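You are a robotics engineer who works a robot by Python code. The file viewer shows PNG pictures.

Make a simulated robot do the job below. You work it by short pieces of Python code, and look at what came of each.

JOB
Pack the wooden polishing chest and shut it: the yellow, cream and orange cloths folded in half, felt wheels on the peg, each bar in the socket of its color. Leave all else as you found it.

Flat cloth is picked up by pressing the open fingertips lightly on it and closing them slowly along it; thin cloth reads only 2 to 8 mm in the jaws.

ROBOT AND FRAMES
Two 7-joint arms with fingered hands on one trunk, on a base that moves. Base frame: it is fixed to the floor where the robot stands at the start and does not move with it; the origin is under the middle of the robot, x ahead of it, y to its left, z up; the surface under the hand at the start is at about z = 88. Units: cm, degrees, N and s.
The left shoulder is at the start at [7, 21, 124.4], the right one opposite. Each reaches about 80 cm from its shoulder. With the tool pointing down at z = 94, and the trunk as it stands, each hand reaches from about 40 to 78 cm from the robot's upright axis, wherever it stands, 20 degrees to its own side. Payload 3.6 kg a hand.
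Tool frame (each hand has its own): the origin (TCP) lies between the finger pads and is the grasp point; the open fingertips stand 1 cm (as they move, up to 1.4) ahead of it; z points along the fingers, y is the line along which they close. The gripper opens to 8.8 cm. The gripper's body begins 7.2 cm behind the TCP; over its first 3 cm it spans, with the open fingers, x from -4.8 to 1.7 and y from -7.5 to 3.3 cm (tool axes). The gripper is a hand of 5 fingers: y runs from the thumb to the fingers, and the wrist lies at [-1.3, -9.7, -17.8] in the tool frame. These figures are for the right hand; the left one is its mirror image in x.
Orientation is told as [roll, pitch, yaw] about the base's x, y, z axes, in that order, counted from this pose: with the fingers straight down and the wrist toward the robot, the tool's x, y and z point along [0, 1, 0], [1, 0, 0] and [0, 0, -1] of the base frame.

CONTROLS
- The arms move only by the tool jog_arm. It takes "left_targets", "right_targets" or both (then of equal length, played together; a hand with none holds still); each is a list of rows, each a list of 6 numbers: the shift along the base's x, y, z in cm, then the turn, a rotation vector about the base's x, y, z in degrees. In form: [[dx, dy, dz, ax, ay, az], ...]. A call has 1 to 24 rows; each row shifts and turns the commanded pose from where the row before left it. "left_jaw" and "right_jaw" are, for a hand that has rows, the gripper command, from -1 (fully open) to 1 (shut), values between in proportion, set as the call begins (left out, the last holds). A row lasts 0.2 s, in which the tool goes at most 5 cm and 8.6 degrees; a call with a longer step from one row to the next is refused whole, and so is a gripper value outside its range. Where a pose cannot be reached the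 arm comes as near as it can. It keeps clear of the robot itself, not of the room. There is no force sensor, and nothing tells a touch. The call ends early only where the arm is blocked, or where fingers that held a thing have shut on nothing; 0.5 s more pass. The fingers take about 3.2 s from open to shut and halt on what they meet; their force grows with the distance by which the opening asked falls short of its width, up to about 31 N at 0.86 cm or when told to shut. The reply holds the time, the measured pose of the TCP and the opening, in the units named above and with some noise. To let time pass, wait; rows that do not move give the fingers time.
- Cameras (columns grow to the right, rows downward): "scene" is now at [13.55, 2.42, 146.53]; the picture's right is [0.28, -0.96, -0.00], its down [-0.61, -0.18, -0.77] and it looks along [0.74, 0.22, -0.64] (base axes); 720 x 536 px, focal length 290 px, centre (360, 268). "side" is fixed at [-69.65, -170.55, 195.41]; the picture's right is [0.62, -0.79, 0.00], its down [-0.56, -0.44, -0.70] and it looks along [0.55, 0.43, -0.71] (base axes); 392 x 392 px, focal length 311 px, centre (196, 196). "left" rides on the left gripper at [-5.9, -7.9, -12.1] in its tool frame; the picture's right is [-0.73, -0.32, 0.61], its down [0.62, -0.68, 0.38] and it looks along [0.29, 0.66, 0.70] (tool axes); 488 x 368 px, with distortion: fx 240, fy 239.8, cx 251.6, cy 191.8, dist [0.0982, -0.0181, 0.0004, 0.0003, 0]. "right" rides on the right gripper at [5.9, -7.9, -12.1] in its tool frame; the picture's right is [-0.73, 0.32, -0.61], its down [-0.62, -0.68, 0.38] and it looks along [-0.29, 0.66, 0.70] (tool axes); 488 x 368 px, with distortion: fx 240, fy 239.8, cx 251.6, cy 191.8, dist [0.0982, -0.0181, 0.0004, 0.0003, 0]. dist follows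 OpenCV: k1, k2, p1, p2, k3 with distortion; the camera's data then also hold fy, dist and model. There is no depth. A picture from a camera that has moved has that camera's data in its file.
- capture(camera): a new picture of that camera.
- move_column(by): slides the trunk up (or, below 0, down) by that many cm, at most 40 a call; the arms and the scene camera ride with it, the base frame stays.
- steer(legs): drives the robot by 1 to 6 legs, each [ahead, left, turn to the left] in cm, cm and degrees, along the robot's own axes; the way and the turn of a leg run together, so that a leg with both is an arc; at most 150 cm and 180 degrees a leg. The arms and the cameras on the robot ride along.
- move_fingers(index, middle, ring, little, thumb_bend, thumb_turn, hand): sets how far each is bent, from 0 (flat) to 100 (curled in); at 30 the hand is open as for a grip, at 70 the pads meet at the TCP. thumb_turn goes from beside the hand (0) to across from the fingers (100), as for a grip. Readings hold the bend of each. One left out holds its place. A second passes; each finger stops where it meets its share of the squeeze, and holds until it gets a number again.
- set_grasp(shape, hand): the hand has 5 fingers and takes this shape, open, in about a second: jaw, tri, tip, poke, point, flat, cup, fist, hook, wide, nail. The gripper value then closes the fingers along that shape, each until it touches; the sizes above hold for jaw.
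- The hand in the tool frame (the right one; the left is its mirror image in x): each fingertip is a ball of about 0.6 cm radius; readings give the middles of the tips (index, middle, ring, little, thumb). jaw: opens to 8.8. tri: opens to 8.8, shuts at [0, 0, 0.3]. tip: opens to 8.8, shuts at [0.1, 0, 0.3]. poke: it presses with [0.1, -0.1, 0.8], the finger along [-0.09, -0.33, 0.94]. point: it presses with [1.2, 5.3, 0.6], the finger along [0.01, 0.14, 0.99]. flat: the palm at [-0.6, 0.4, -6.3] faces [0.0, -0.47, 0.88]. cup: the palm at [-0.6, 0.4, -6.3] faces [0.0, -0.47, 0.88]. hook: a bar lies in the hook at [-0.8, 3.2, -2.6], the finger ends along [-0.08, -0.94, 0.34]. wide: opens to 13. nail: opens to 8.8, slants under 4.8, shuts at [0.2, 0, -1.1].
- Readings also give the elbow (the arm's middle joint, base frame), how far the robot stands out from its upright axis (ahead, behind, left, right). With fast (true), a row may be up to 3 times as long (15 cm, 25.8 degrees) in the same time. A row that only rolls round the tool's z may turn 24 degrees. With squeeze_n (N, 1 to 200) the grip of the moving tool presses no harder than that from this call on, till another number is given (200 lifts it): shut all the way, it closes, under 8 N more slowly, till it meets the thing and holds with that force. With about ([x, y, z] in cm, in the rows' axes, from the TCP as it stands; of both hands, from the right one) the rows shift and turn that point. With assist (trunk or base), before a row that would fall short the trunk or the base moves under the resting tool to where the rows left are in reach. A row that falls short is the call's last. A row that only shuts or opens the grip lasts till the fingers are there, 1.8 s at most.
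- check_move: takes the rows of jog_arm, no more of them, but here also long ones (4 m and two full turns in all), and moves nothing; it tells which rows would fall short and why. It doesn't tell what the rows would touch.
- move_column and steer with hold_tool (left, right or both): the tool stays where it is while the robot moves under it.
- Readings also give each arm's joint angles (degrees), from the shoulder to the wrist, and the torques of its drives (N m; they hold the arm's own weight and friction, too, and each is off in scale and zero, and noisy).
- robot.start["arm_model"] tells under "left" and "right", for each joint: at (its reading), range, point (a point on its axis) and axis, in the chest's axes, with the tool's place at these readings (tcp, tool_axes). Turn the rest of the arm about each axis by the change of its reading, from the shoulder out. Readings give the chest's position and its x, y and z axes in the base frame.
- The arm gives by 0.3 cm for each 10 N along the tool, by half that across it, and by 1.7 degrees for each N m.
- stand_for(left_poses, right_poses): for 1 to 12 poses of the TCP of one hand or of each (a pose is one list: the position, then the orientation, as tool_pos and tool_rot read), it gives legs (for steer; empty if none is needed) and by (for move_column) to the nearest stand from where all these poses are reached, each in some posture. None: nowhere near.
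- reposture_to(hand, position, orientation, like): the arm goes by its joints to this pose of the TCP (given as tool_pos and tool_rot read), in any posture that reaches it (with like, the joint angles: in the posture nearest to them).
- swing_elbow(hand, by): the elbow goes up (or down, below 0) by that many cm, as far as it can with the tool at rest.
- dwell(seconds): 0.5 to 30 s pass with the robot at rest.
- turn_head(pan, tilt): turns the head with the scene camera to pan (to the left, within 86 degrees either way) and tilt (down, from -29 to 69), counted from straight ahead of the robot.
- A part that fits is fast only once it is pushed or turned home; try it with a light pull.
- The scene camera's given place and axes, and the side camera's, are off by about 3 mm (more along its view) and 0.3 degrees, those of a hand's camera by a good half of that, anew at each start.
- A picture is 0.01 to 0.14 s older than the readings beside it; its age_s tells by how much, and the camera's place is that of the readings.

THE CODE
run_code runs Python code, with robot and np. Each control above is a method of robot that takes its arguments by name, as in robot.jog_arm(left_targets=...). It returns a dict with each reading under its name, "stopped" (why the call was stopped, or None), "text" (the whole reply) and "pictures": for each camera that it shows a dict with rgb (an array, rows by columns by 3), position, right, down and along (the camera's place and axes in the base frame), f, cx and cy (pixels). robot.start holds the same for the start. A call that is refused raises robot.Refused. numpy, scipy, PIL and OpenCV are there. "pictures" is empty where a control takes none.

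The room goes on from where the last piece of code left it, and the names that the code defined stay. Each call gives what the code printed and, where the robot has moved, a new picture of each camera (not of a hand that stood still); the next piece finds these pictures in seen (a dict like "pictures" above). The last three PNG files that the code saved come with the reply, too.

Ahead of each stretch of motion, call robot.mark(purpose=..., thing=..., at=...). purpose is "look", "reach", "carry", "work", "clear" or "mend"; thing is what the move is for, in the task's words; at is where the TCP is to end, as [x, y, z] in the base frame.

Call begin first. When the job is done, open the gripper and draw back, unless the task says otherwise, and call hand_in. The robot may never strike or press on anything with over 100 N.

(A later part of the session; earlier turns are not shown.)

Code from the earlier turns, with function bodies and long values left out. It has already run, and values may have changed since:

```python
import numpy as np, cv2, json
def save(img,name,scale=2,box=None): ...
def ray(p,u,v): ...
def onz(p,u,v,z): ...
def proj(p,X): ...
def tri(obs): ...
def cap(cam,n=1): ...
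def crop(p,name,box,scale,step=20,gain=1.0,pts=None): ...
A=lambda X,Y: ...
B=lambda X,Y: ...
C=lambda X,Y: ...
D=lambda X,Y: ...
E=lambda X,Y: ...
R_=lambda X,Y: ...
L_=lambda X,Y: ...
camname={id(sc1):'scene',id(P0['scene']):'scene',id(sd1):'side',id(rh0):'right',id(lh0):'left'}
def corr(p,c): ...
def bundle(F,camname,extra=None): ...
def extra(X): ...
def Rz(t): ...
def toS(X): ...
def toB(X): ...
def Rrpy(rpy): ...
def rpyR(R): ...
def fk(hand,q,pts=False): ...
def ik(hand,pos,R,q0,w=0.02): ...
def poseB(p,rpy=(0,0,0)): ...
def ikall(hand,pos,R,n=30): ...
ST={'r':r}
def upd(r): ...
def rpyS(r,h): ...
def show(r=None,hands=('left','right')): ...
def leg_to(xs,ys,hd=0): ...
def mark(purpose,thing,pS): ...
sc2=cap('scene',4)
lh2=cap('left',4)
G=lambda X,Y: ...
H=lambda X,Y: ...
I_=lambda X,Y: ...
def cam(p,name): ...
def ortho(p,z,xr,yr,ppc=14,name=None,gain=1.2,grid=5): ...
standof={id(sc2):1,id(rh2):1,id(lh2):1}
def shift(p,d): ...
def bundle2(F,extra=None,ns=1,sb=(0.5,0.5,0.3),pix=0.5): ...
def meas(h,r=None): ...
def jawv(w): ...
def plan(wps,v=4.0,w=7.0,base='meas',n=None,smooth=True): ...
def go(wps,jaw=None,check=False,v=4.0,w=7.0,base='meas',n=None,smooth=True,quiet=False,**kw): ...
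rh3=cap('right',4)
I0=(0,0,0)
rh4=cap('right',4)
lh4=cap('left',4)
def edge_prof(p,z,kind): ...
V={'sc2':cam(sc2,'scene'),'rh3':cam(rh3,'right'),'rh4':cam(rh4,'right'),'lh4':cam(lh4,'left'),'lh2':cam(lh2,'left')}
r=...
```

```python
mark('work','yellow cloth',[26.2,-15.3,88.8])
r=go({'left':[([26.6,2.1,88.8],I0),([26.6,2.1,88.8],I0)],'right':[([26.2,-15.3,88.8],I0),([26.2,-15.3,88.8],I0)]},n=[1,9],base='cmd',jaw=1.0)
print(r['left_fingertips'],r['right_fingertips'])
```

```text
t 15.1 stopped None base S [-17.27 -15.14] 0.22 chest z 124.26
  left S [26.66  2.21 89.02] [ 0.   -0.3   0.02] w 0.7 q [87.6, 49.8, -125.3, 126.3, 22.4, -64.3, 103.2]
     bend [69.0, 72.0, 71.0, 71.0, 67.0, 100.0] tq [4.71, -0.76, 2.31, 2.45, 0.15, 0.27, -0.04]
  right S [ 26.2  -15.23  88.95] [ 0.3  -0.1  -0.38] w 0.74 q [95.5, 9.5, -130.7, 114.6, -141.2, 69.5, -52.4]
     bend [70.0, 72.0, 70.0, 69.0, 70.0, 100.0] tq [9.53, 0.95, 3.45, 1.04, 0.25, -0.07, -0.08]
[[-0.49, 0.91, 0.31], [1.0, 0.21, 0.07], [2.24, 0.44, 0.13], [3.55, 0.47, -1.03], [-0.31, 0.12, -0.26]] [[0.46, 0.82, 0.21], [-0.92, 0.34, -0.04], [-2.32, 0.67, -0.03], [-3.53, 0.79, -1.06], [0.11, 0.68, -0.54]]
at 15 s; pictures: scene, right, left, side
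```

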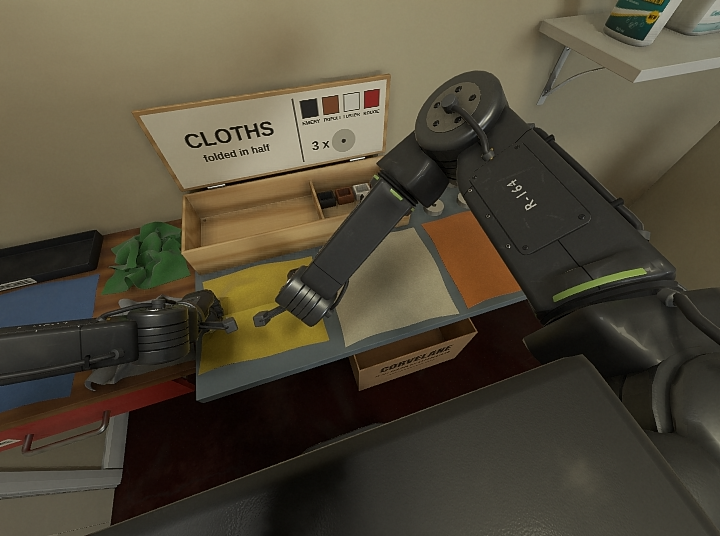

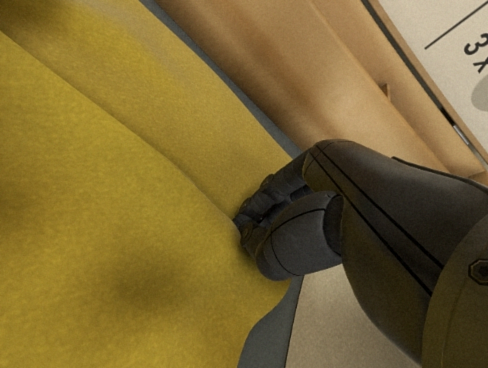

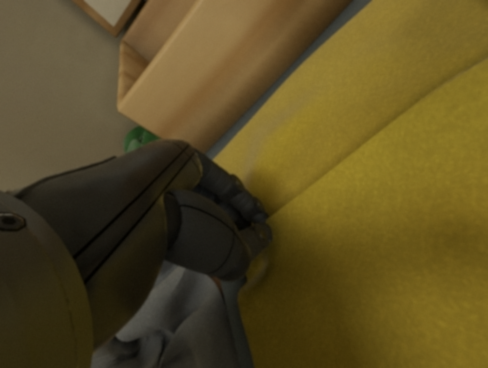

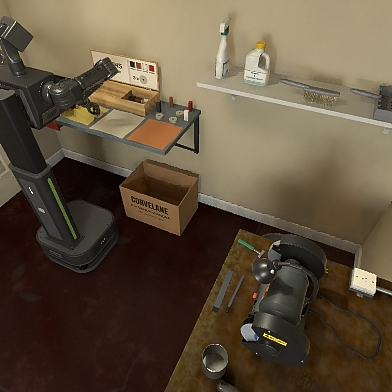

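```python
rh5=cap('right',3); lh5=cap('left',3); sc5=cap('scene',3)
crop(rh5,'a.png',(130,120,370,368),4.5,20,2.0)
crop(lh5,'b.png',(130,120,370,368),4.5,20,2.2)
_=ortho(cam(sc5,'scene'),88.25,(10,44),(-24,10),28,'c.png',1.4)
print(ST['r']['text'])
```

```text
clock: 15.1
left_tool_pos: [25.47, 8.19, 89.02]
left_tool_rot: [0.0, -0.3, 13.1]
left_gripper_width: 0.7
left_shape: jaw
left_bend: [69.0, 72.0, 71.0, 71.0, 67.0, 100.0]
left_fingertips: [[-0.49, 0.91, 0.31], [1.0, 0.21, 0.07], [2.24, 0.44, 0.13], [3.55, 0.47, -1.03], [-0.31, 0.12, -0.26]]
left_joint angles: [87.6, 49.8, -125.3, 126.3, 22.4, -64.3, 103.2]
left_joint torques: [4.71, -0.76, 2.31, 2.45, 0.15, 0.27, -0.04]
left_elbow: [4.6, 29.7, 121.7]
right_tool_pos: [28.97, -8.91, 88.95]
right_tool_rot: [0.3, -0.1, 12.7]
right_gripper_width: 0.74
right_shape: jaw
right_bend: [70.0, 72.0, 70.0, 69.0, 70.0, 100.0]
right_fingertips: [[0.46, 0.82, 0.21], [-0.92, 0.34, -0.04], [-2.32, 0.67, -0.03], [-3.53, 0.79, -1.06], [0.11, 0.68, -0.54]]
right_joint angles: [95.5, 9.5, -130.7, 114.6, -141.2, 69.5, -52.4]
right_joint torques: [9.53, 0.95, 3.45, 1.04, 0.25, -0.07, -0.08]
right_elbow: [28.6, -33.3, 125.3]
left joints allow a turn about the tool's z of: [50.0, -80.0]
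right joints allow a turn about the tool's z of: [360.0, -80.0]
trunk travel left (down, up): [-78.0, 16.0]
robot x, y, heading: [-13.4, -18.66, 13.3]
stands out: [48.0, 27.0, 50.0, 31.0]
chest position: [-13.25, -18.32, 124.26]
chest axes: [[0.974, 0.2267, -0.0021], [-0.2267, 0.974, -0.0014], [0.0018, 0.0018, 1.0]]
head pan, tilt: [-18.0, 56.0]
at 15 s; pictures: a.png, b.png, c.png
```

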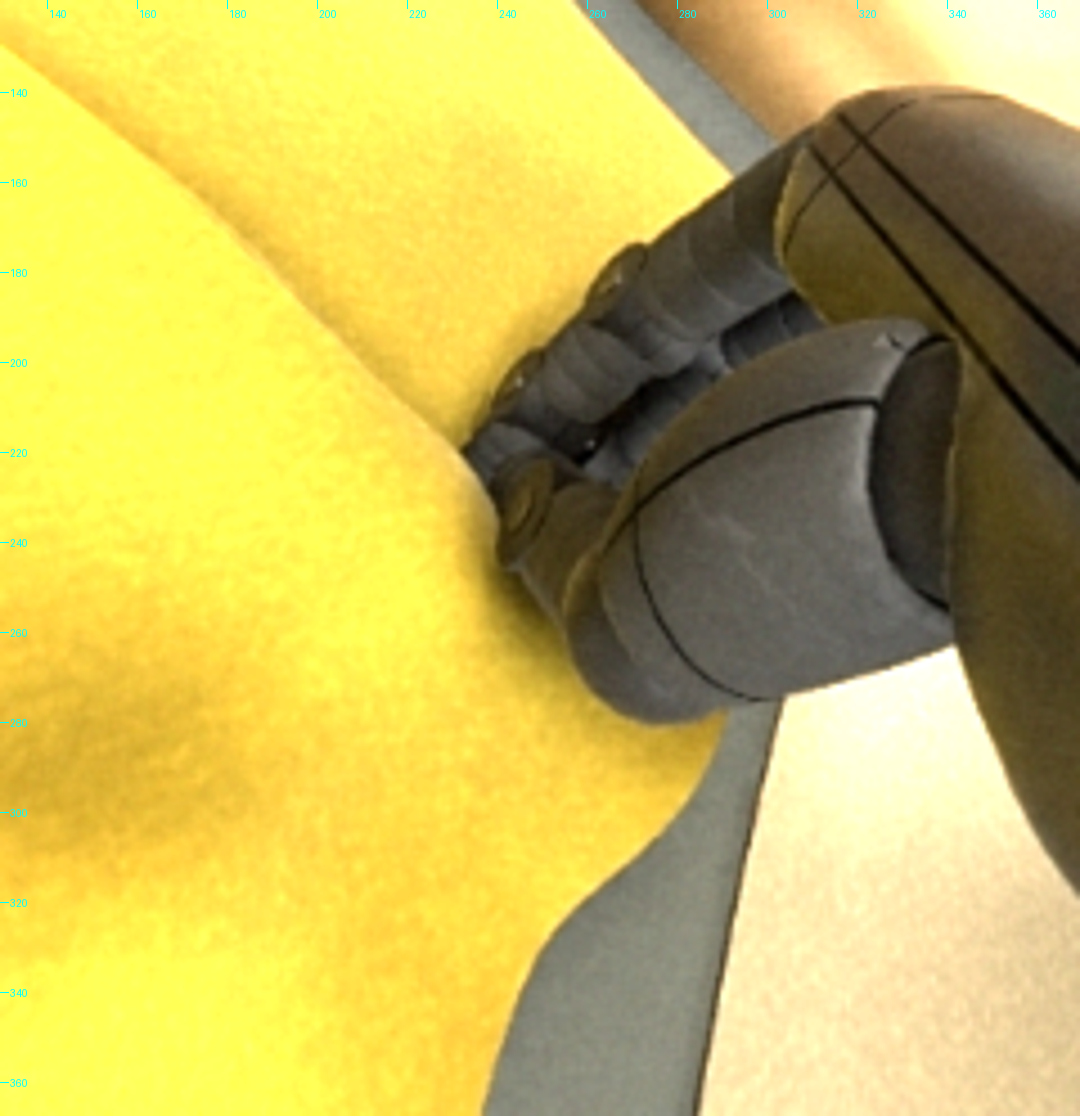

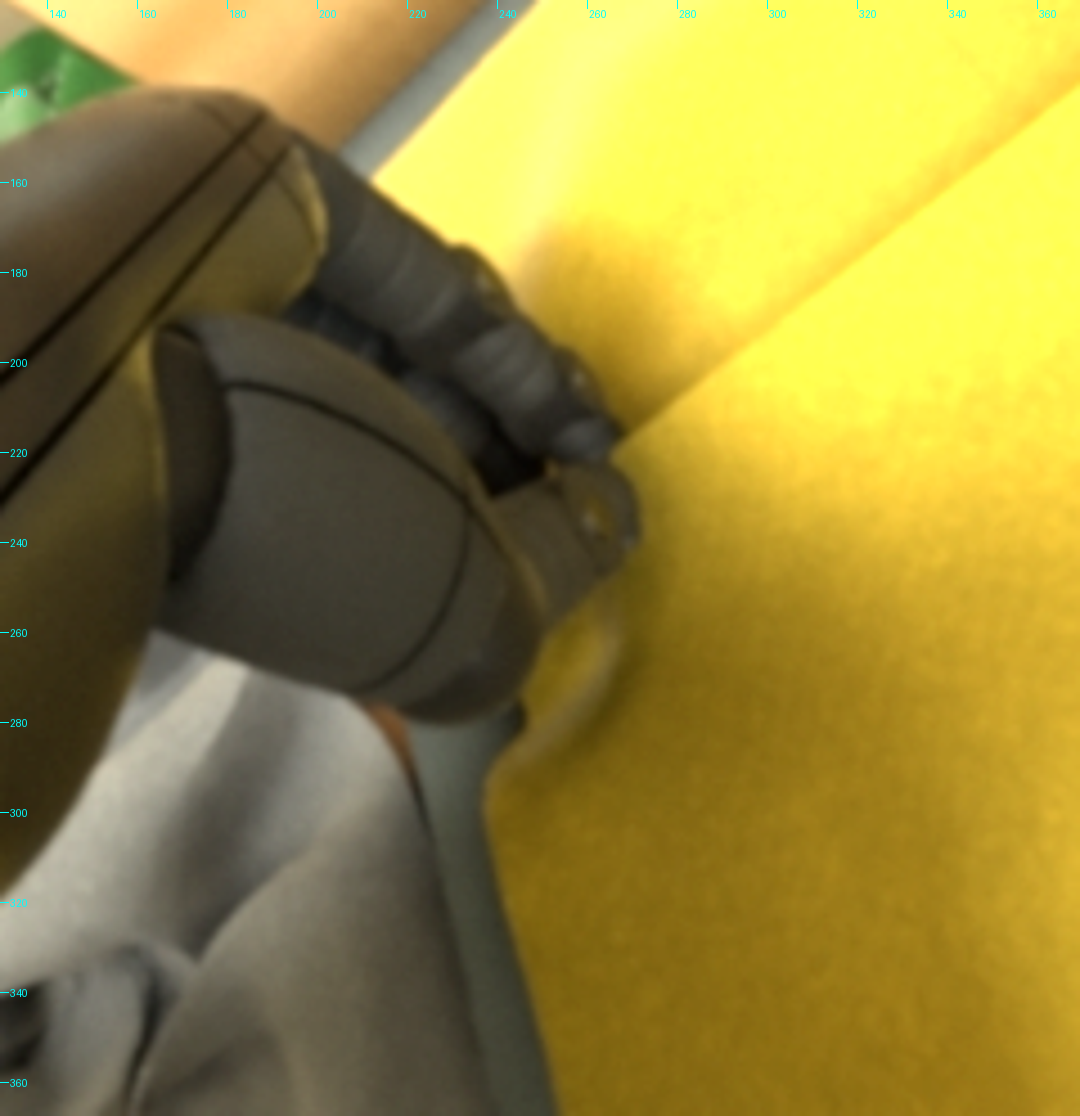

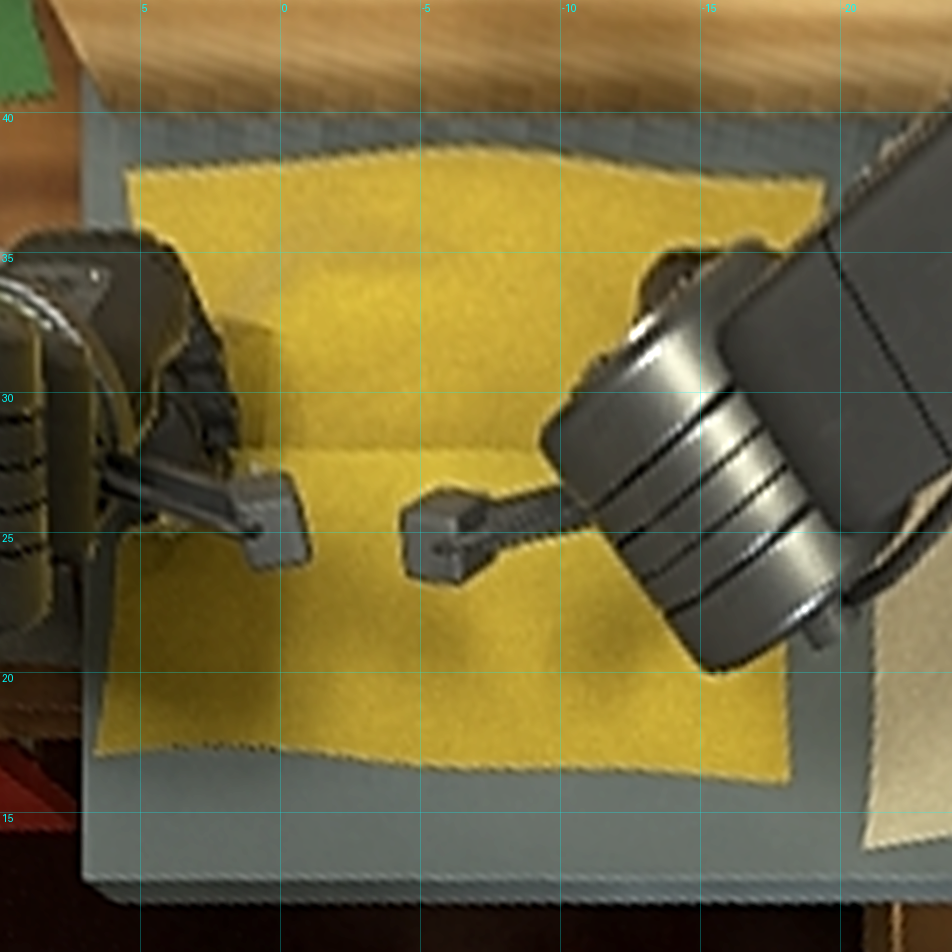

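```python
mark('work','yellow cloth',[26.2,-15.3,104])
r=go({'left':[([26.6,2.1,91],I0),([26.6,2.1,104],I0)],'right':[([26.2,-15.3,91],I0),([26.2,-15.3,104],I0)]},n=[3,6],base='cmd')
print(r['left_fingertips'],r['right_fingertips'])
```

```text
t 16.9 stopped stopped in row 6 (right hand): the held thing left the tool; the commanded pose is now the measured one base S [-17.27 -15.14] 0.22 chest z 124.34
  left S [26.59  2.13 93.97] [ 0.1  -0.1   0.02] w 0.0 q [94.9, 52.6, -123.7, 131.7, 30.6, -66.7, 99.1]
     bend [64.0, 74.0, 72.0, 72.0, 71.0, 100.0] tq [6.96, 0.21, 3.97, 1.75, -0.41, -0.15, -0.1]
  right S [ 26.17 -15.31  94.  ] [ 0.3   0.   -0.38] w 0.0 q [102.2, 11.9, -126.9, 119.6, -134.6, 70.7, -55.4]
     bend [71.0, 74.0, 72.0, 72.0, 70.0, 100.0] tq [11.46, 1.51, 5.08, -0.22, -0.3, 0.19, -0.02]
[[-0.71, 0.77, 0.55], [0.79, -0.52, 0.08], [2.35, -0.2, -0.04], [3.54, 0.02, -1.04], [-0.39, 0.08, -0.13]] [[0.57, 0.3, 0.25], [-0.85, -0.61, -0.14], [-2.29, -0.13, 0.01], [-3.59, -0.05, -1.11], [-0.11, 1.34, -0.31]]
at 17 s; pictures: scene, right, left, side
```

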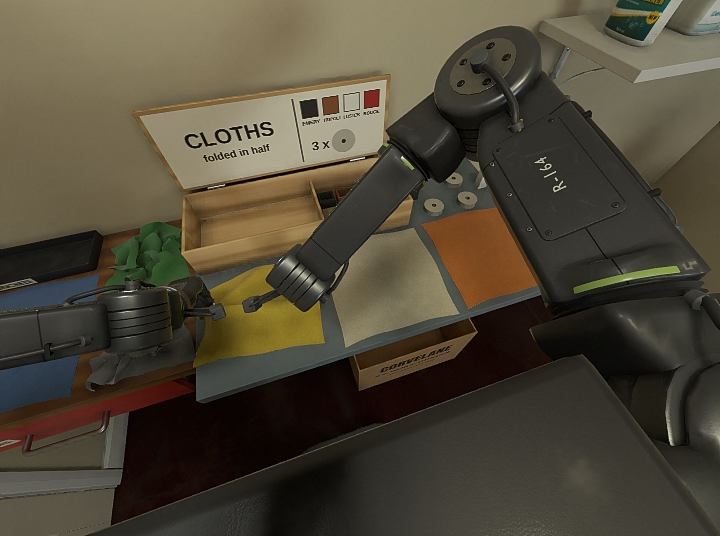

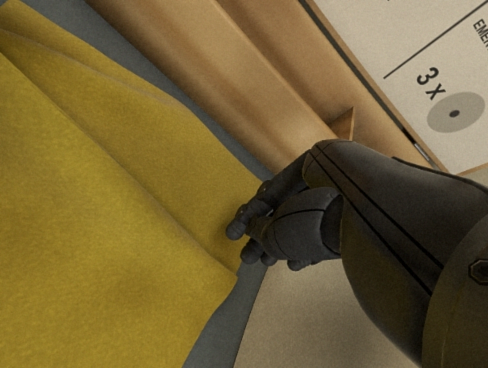

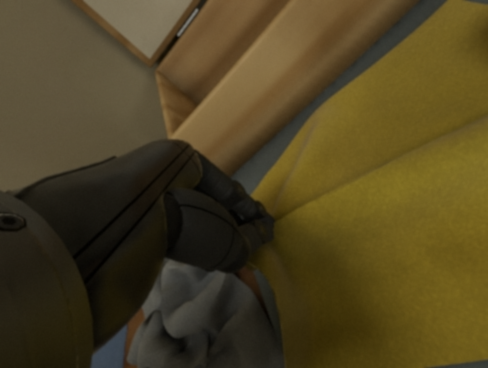

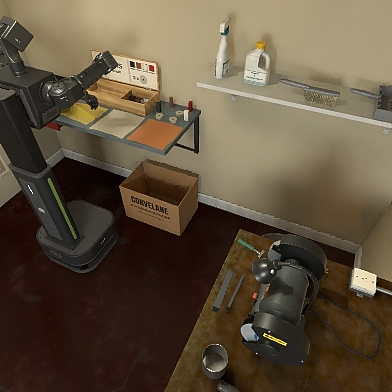

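```python
rh5=cap('right',3); lh5=cap('left',3); sc5=cap('scene',3)
crop(rh5,'a.png',(0,0,400,368),3,20,1.6)
crop(lh5,'b.png',(130,0,488,368),3,20,1.8)
_=ortho(cam(sc5,'scene'),88.25,(10,44),(-24,10),28,'c.png',1.4)
```

```text
at 19 s; pictures: a.png, b.png, c.png
```

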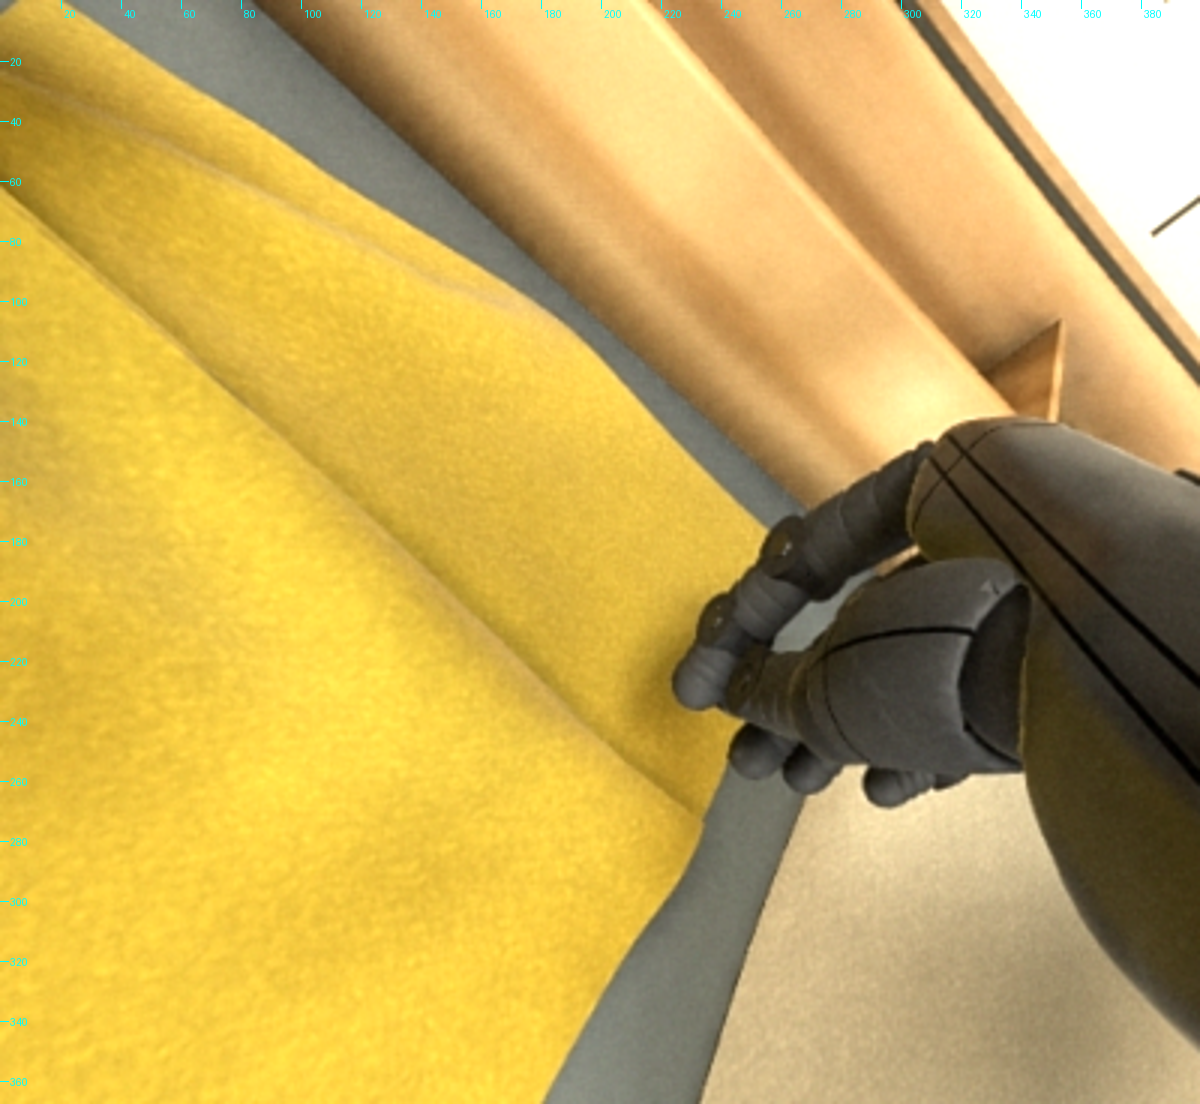

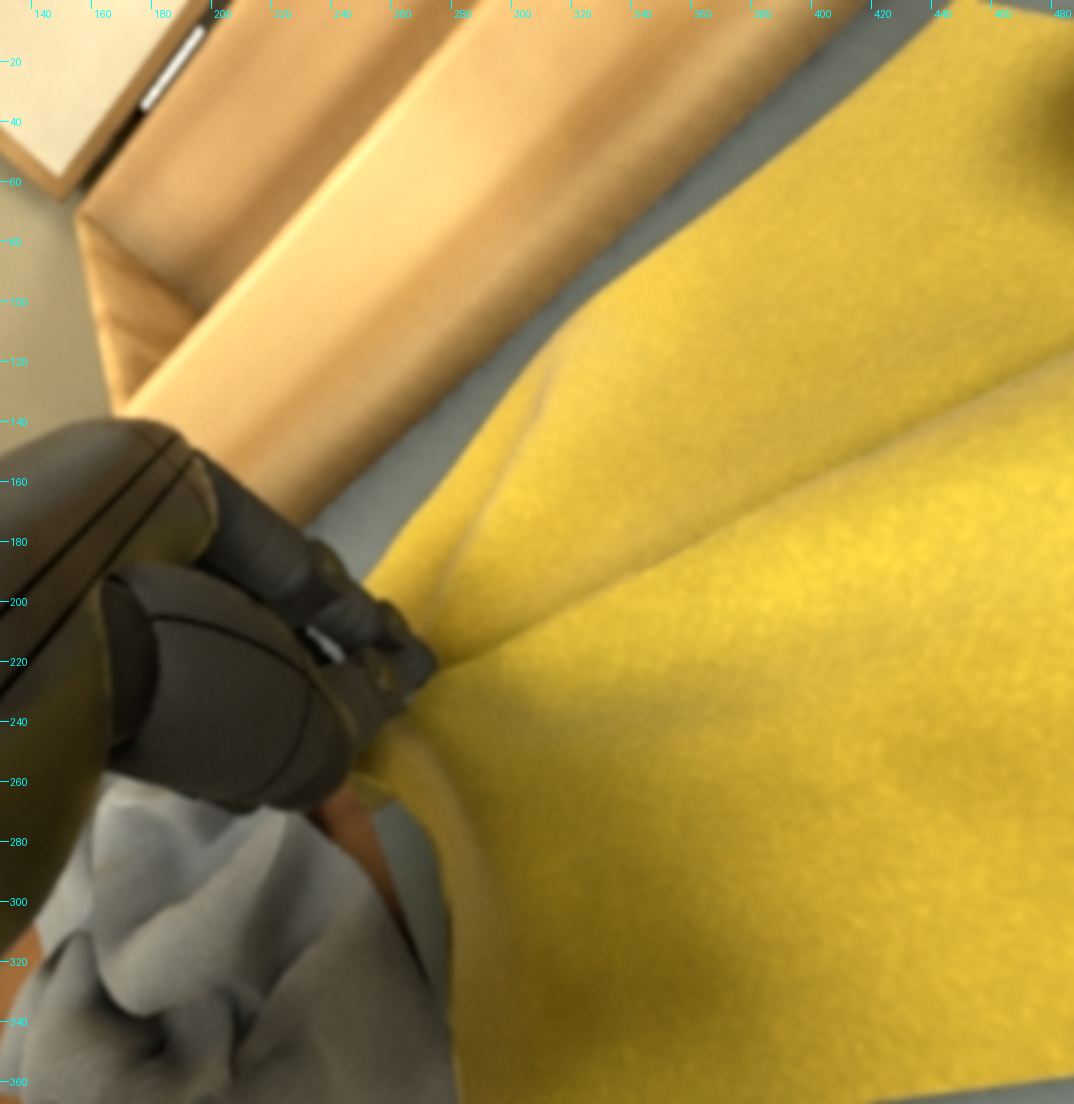

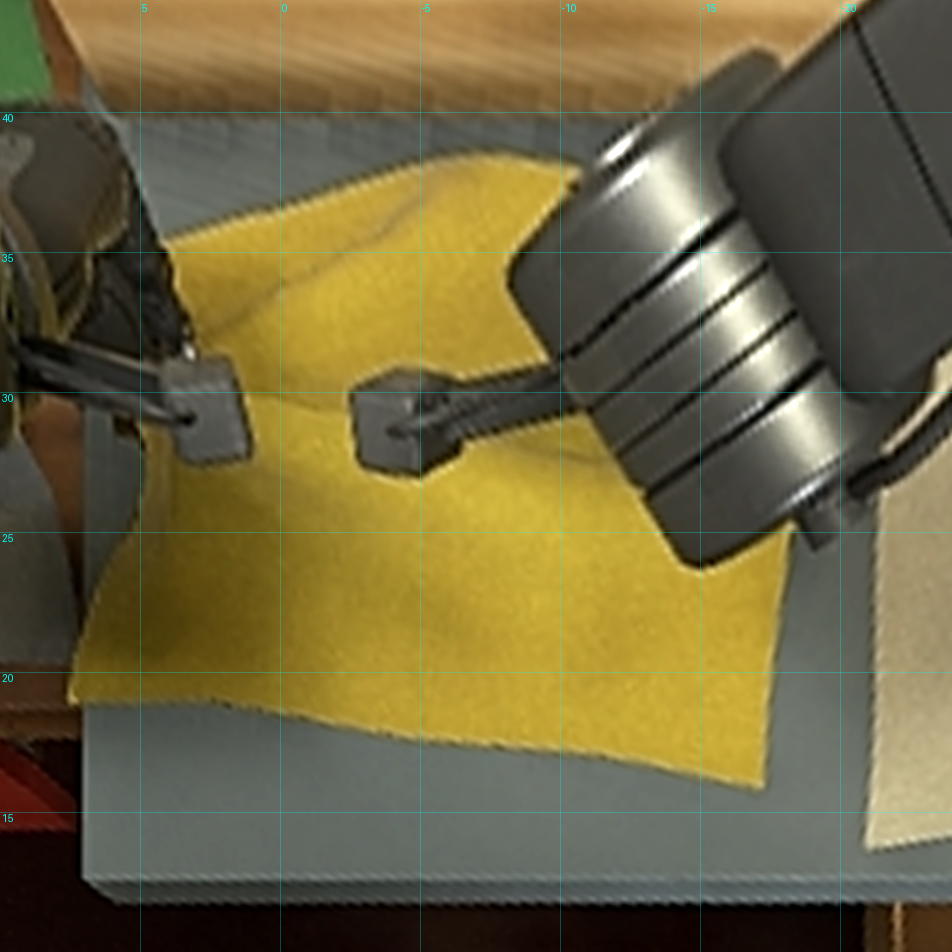

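```python
pr=cam(rh5,'right'); pl=cam(lh5,'left'); ps=cam(sc5,'scene')
def plane(p,a,b):
    o,d1=ray(p,*a);_,d2=ray(p,*b);n=np.cross(d1,d2);return o,n/np.linalg.norm(n)
def hit(p,uv,pl_):
    o,d=ray(p,*uv); return o+d*((pl_[0]-o)@pl_[1])/(d@pl_[1])
s1=toB([45-1-410/28*1+0,10-330/28,88.25]); s2=toB([44-462/28,10-600/28,88.25])
o=ps['position']; n=np.cross(s1-o,s2-o); PLs=(o,n/np.linalg.norm(n))
PLl=plane(pl,(130+740/3,530/3),(130+1074/3,352/3))
for uv in [(0,190/3),(200/3,365/3),(400/3,545/3),(560/3,700/3),(640/3,772/3),(703/3,822/3)]:
    print(toS(hit(pr,uv,PLs)),toS(hit(pr,uv,PLl)))
for uv in [(545/3,1100/3),(620/3,970/3),(690/3,870/3),(730/3,765/3),(770/3,532/3)]:
    print('edge',toS(onz(pr,*uv,88.25)))
r=upd(robot.capture(camera='left')); show(r); print(r['left_fingertips'],r['right_fingertips'])
```

```text
[24.36 -3.21 96.63] [28.61  1.2  89.96]
[25.56 -4.58 94.04] [28.66 -2.49 88.86]
[27.1  -8.   90.13] [27.44 -7.94 89.52]
[ 26.62 -13.08  89.24] [ 24.65 -12.21  93.27]
[ 29.97 -18.87  81.32] [ 24.92 -14.76  92.1 ]
[ 87.83 -86.92 -44.77] [ 27.73 -19.88  85.72]
edge [ 19.81 -17.52  88.25]
edge [ 22.47 -17.97  88.25]
edge [ 25.28 -18.75  88.25]
edge [ 28.5  -18.73  88.25]
edge [ 37.36 -16.71  88.25]
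Traceback (most recent call last):
  File "code23", line 14, in <module>
    r=upd(robot.capture(camera='left')); show(r); print(r['left_fingertips'],r['right_fingertips'])
                                         ~~~~^^^
  File "code10", line 10, in show
    b=r['robot x, y, heading']
      ~^^^^^^^^^^^^^^^^^^^^^^^
KeyError: 'robot x, y, heading'
at 19 s; pictures: none, as the robot has not moved
```

```python
def ony(p,u,v,y): return toS(hit(p,(u,v),(toB([0,y,0]),toB([0,1,0]))))
def onx(p,u,v,x): return toS(hit(p,(u,v),(toB([x,0,0]),toB([1,0,0]))))
for y in (-17.3,-17.8,-18.3): print(ony(pr,703/3,822/3,y))
for uv in [(0,190/3),(200/3,365/3),(400/3,545/3),(560/3,700/3),(640/3,772/3),(703/3,822/3)]:
    print(onx(pr,*uv,26.8),onx(pr,*uv,26.3))
for uv in [(130+440/3,665/3),(130+740/3,530/3),(130+1074/3,352/3)]:
    print('L',onx(pl,*uv,26.8),onx(pl,*uv,26.3))
print(toS(ps['position']))
```

```text
[ 25.42 -17.3   90.75]
[ 25.87 -17.8   89.78]
[ 26.32 -18.3   88.8 ]
[26.8  -0.68 92.81] [26.3  -1.2  93.59]
[26.8  -3.74 91.97] [26.3  -4.08 92.81]
[26.8  -8.05 90.68] [26.3  -8.13 91.59]
[ 26.8  -13.16  88.88] [ 26.3  -12.94  89.9 ]
[ 26.8  -16.29  88.08] [ 26.3  -15.88  89.14]
[ 26.8  -18.84  87.75] [ 26.3  -18.28  88.84]
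L [26.8   0.73 94.07] [26.3   0.46 94.81]
L [26.8  -5.39 91.34] [26.3  -5.28 92.25]
L [ 26.8  -11.61  89.64] [ 26.3  -11.11  90.65]
[ -5.12 -17.47 144.14]
at 19 s; pictures: none, as the robot has not moved
```

```python
mark('mend','yellow cloth',[26.1,-14.9,89.1])
r=go({'right':[([26.1,-14.9,93.2],I0),([26.1,-14.9,89.1],I0)]},n=[6,5],jaw=jawv(4.6))
print(r['left_fingertips'],r['right_fingertips'],r['left_gripper_width'])
```

```text
t 21.9 stopped None base S [-17.26 -15.15] 0.22 chest z 124.34
  right S [ 26.08 -14.93  89.13] [0.3  0.   0.12] w 4.6 q [95.3, 9.3, -130.1, 114.6, -141.0, 69.8, -53.1]
     bend [49.0, 49.0, 49.0, 49.0, 48.0, 100.0] tq [11.19, 0.77, 4.63, 0.49, -0.29, 0.24, 0.01]
[[-0.78, 0.92, 0.46], [0.82, -0.85, -0.21], [2.35, -0.2, -0.04], [3.54, 0.02, -1.04], [-0.39, 0.71, -0.3]] [[0.61, 2.88, 0.34], [-0.92, 2.88, 0.43], [-2.33, 2.92, 0.04], [-3.56, 3.07, -1.04], [-0.08, -3.0, 0.31]] 0.0
at 22 s; pictures: scene, right, side
```

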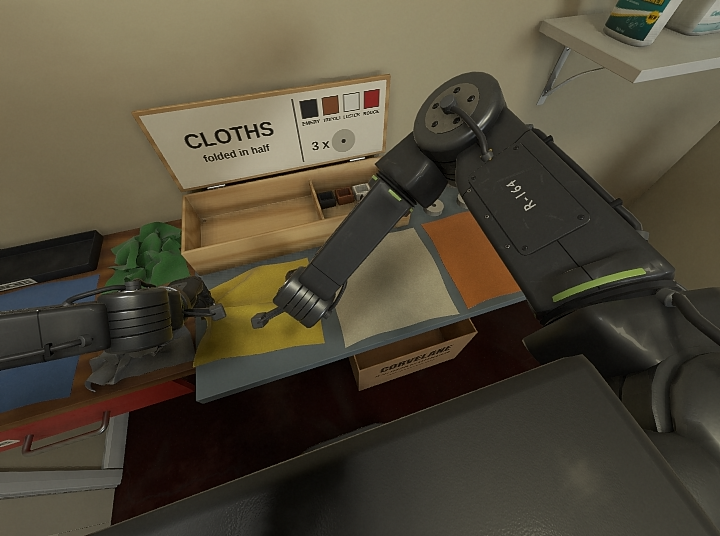

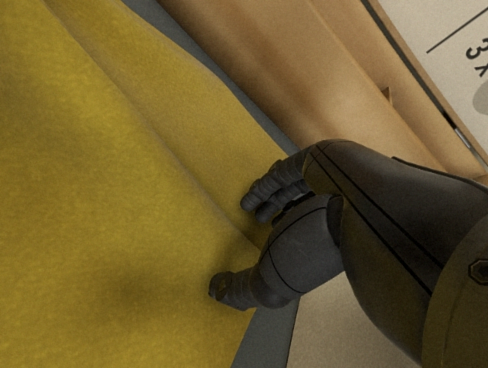

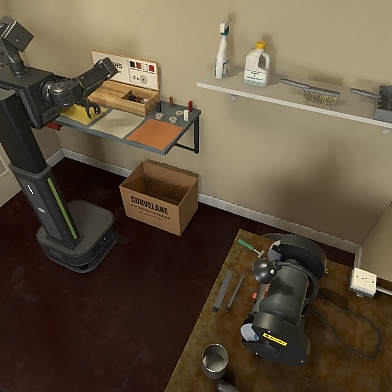

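```python
r=go({'right':[([26.1,-14.9,89.05],I0),([26.1,-14.9,89.05],I0)]},n=[1,10],jaw=1.0,squeeze_n=6,base='cmd')
print(r['left_fingertips'],r['right_fingertips'],r['left_gripper_width'])
rh5=cap('right',1); lh5=cap('left',1)
crop(rh5,'a.png',(130,120,370,368),4,20,1.6)
crop(lh5,'b.png',(130,120,370,368),4,20,1.8)
```

```text
t 26.9 stopped None base S [-17.26 -15.15] 0.22 chest z 124.34
  right S [ 26.02 -14.9   89.15] [0.3  0.1  0.12] w 0.62 q [95.3, 9.3, -130.1, 114.7, -140.9, 69.9, -53.0]
     bend [70.0, 61.0, 71.0, 70.0, 69.0, 100.0] tq [10.4, 0.74, 4.03, 0.52, -0.12, 0.19, -0.05]
[[-0.93, 0.14, 0.08], [0.96, 0.12, -0.01], [2.28, 0.26, -0.02], [3.52, 0.45, -1.03], [0.06, 0.37, -0.06]] [[0.67, 0.34, 0.31], [-0.89, 1.77, 0.21], [-2.25, 0.46, -0.08], [-3.54, 0.6, -1.0], [-0.13, -0.63, 0.22]] 0.04
at 27 s; pictures: scene, right, side, a.png, b.png
```

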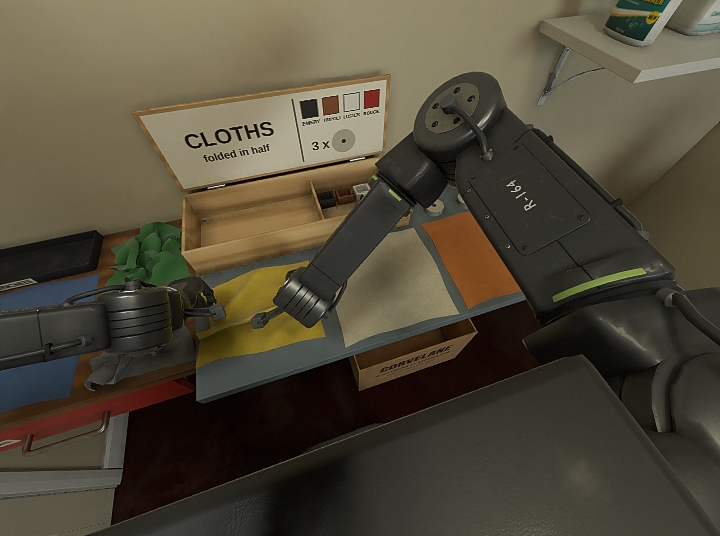

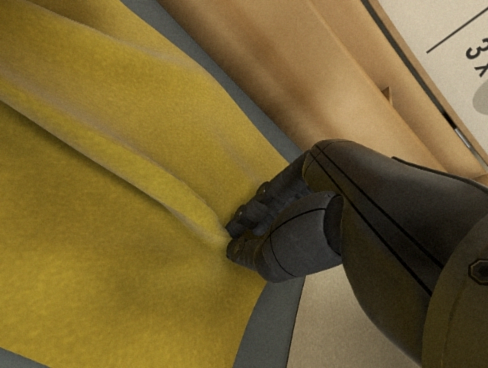

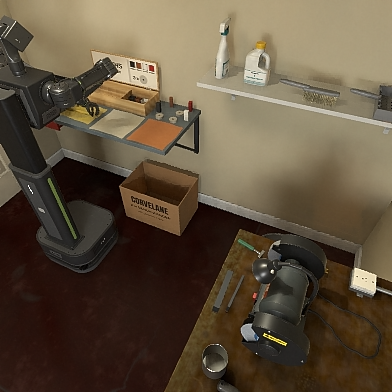

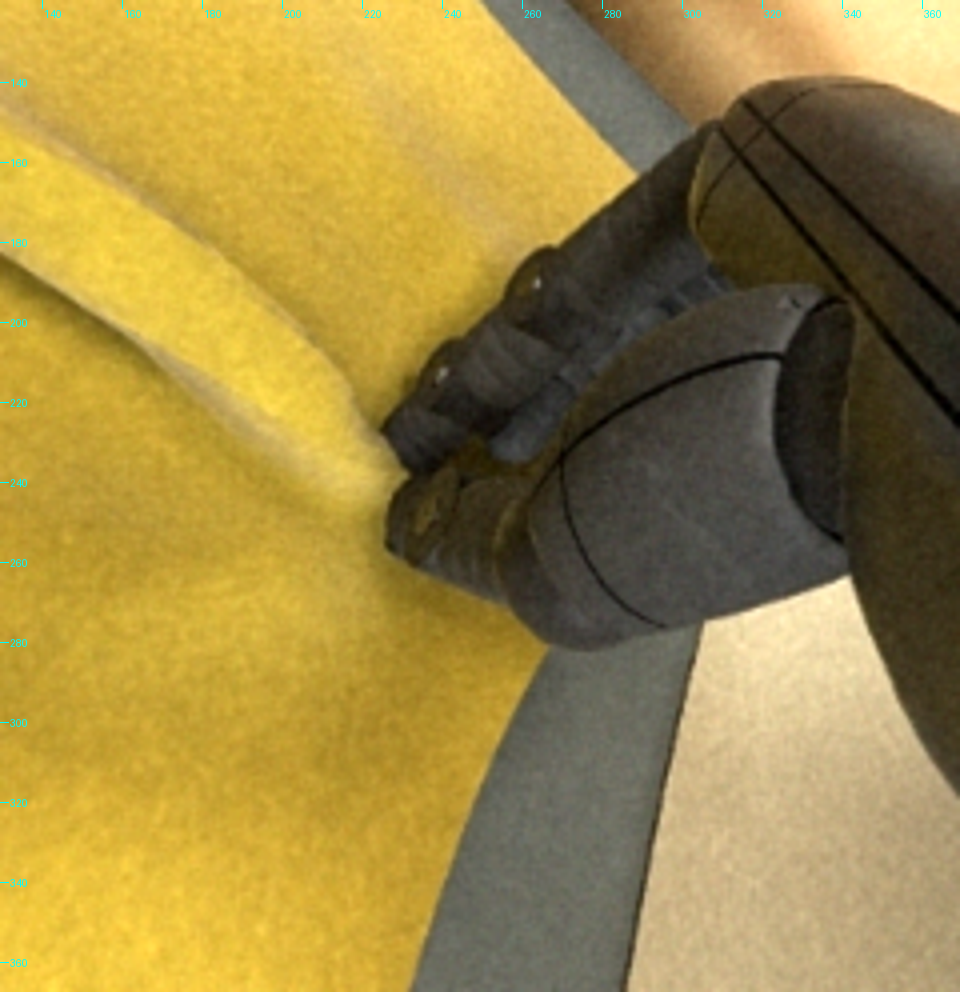

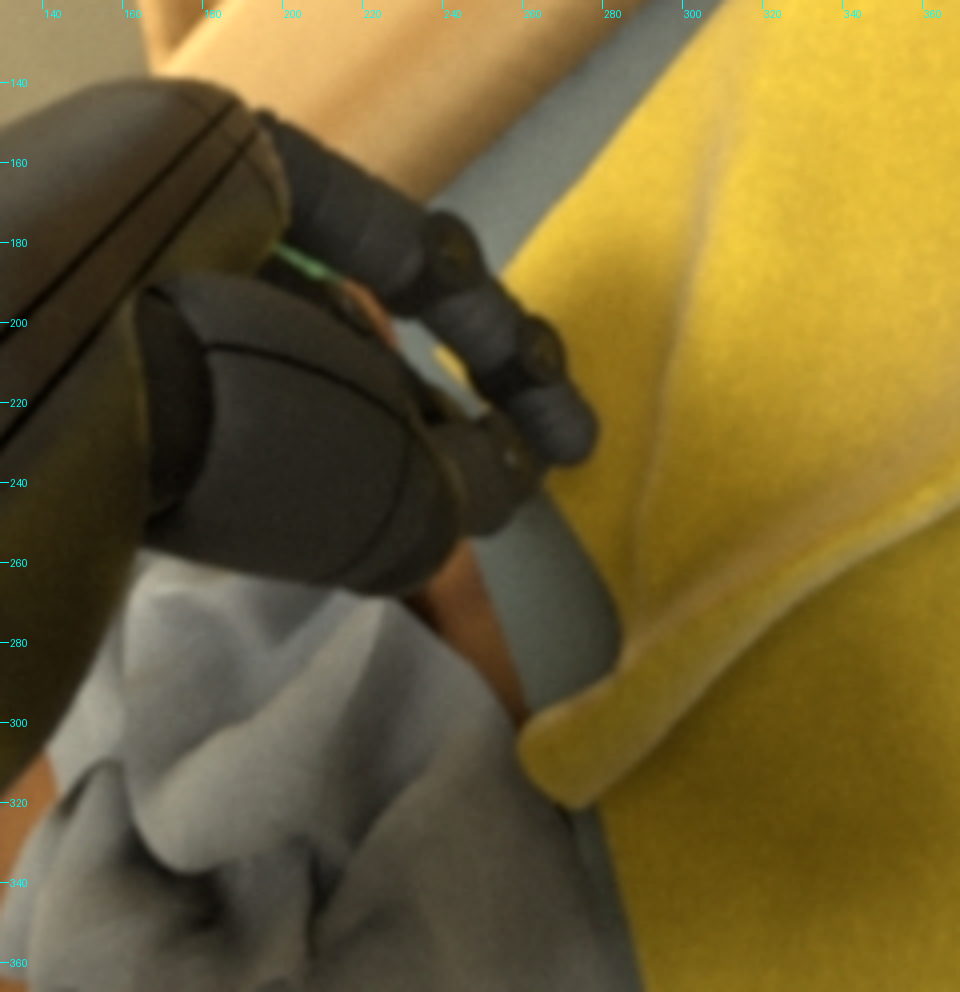

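```python
rh5=cap('right',3); lh5=cap('left',3); sc5=cap('scene',3)
_=ortho(cam(lh5,'left'),88.25,(14,42),(-20,10),32,'a.png',1.7)
_=ortho(cam(rh5,'right'),88.25,(14,42),(-20,10),32,'b.png',1.5)
_=ortho(cam(sc5,'scene'),88.25,(14,42),(-20,10),32,'c.png',1.5)
```

```text
at 27 s; pictures: a.png, b.png, c.png
```

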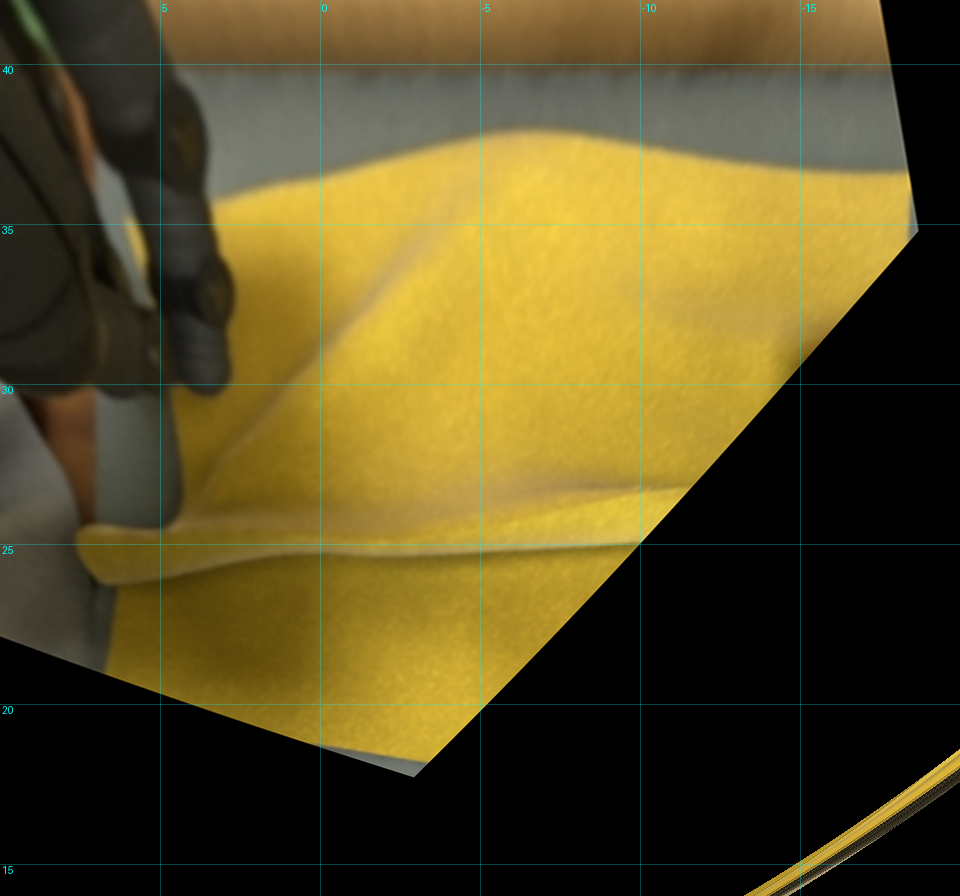

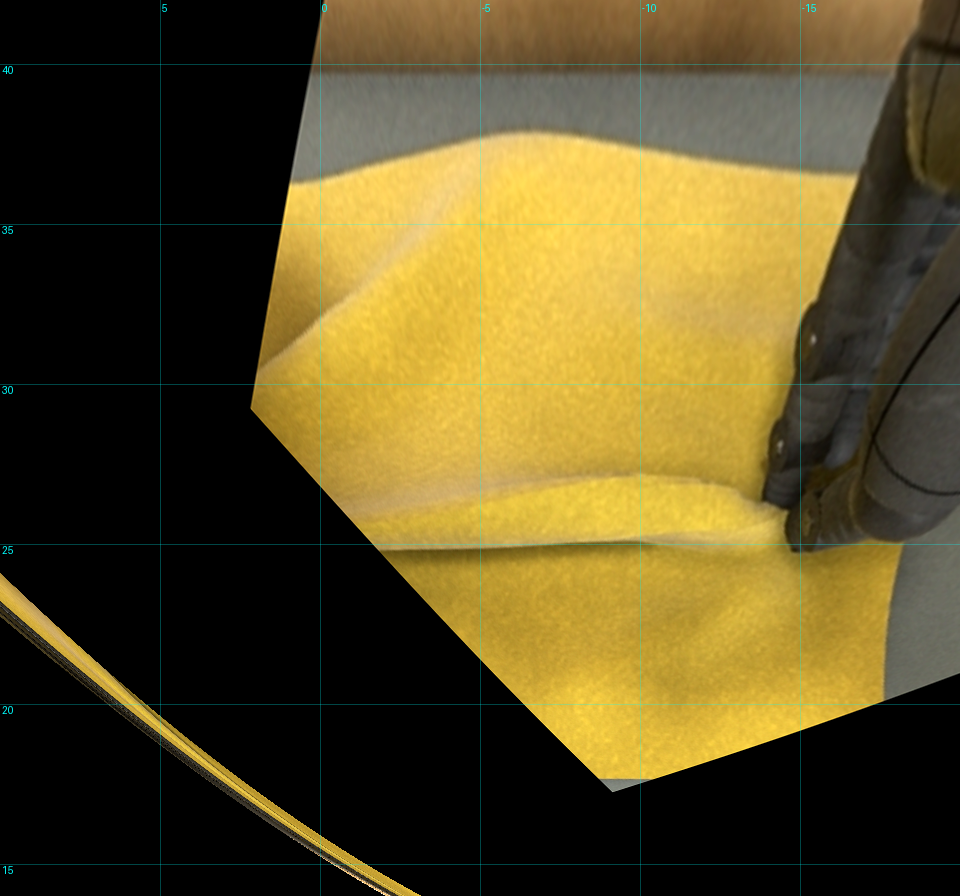

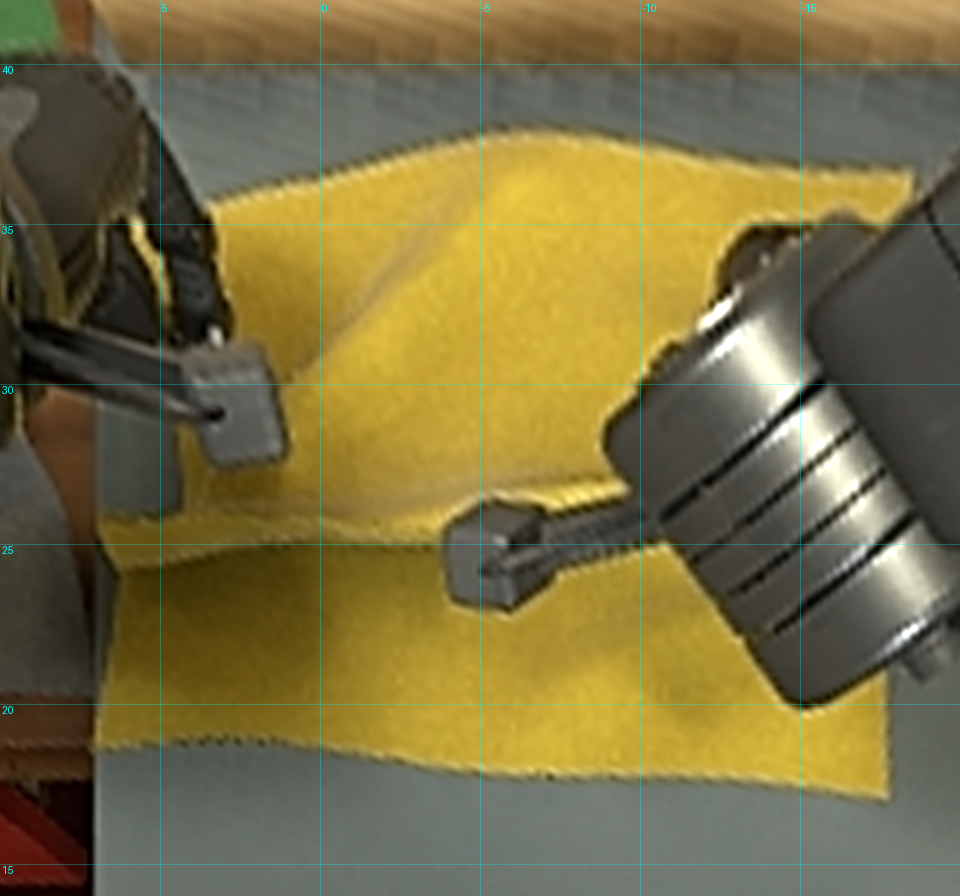

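```python
mark('mend','yellow cloth',[25.1,2.2,89.5])
r=go({'left':[([25.1,2.2,93.4],I0),([25.1,2.2,89.5],I0)]},n=[7,5],jaw=jawv(5.3),squeeze_n=6)
print(r['left_fingertips'],r['right_fingertips'],r['right_gripper_width'])
```

```text
t 30.5 stopped None base S [-17.26 -15.15] 0.22 chest z 124.38
  left S [25.07  2.16 89.54] [ 0.1  -0.1   0.02] w 5.38 q [87.5, 51.1, -125.8, 129.8, 21.3, -66.6, 104.0]
     bend [46.0, 46.0, 46.0, 45.0, 44.0, 99.0] tq [6.36, -0.13, 3.86, 1.91, -0.39, -0.19, 0.02]
[[-0.49, 3.24, 0.27], [0.99, 3.21, 0.38], [2.46, 3.28, -0.03], [3.58, 3.53, -1.0], [0.0, -3.45, 0.37]] [[0.67, 0.34, 0.31], [-0.89, 1.77, 0.21], [-2.25, 0.46, -0.08], [-3.54, 0.6, -1.0], [-0.13, -0.63, 0.22]] 0.62
at 30 s; pictures: scene, left, side
```

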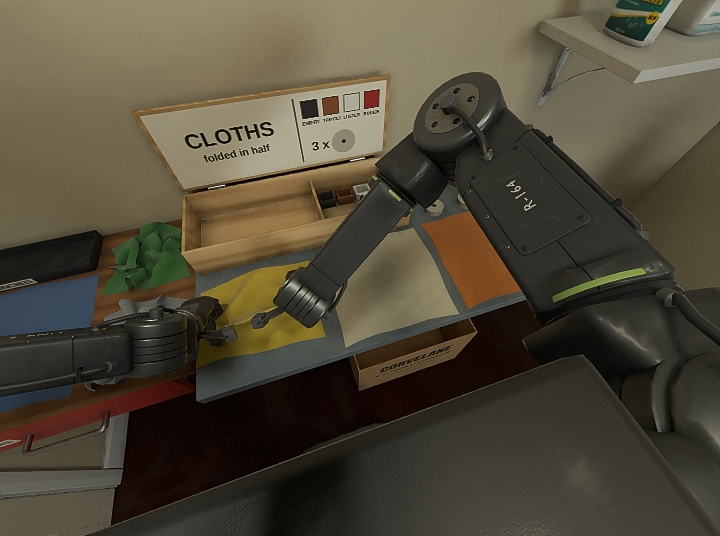

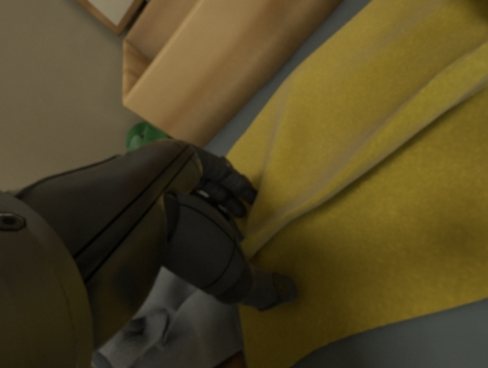

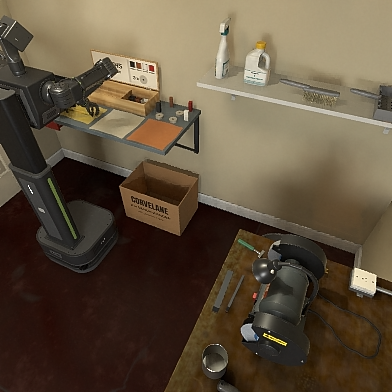

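```python
r=go({'left':[([25.1,2.2,89.4],I0),([25.1,2.2,89.4],I0)]},n=[1,10],jaw=1.0,squeeze_n=6,base='cmd')
print(r['left_fingertips'],r['right_fingertips'],r['right_gripper_width'])
lh5=cap('left',1)
crop(lh5,'b.png',(130,120,370,368),4,20,1.8)
```

```text
t 33.0 stopped None base S [-17.26 -15.15] 0.22 chest z 124.39
  left S [25.09  2.11 89.5 ] [ 0.1  -0.2  -0.08] w 0.0 q [87.4, 51.0, -125.7, 129.7, 21.1, -66.6, 104.0]
     bend [70.0, 71.0, 72.0, 44.0, 69.0, 100.0] tq [5.63, 0.53, 2.07, 1.96, 0.01, -0.13, -0.11]
[[-0.54, 0.23, 0.25], [0.98, 0.12, 0.49], [2.26, -0.15, 0.03], [3.59, 3.65, -1.01], [0.05, -1.23, 0.42]] [[0.67, 0.34, 0.31], [-0.89, 1.77, 0.21], [-2.25, 0.46, -0.08], [-3.54, 0.6, -1.0], [-0.13, -0.63, 0.22]] 0.62
at 33 s; pictures: scene, left, side, b.png
```

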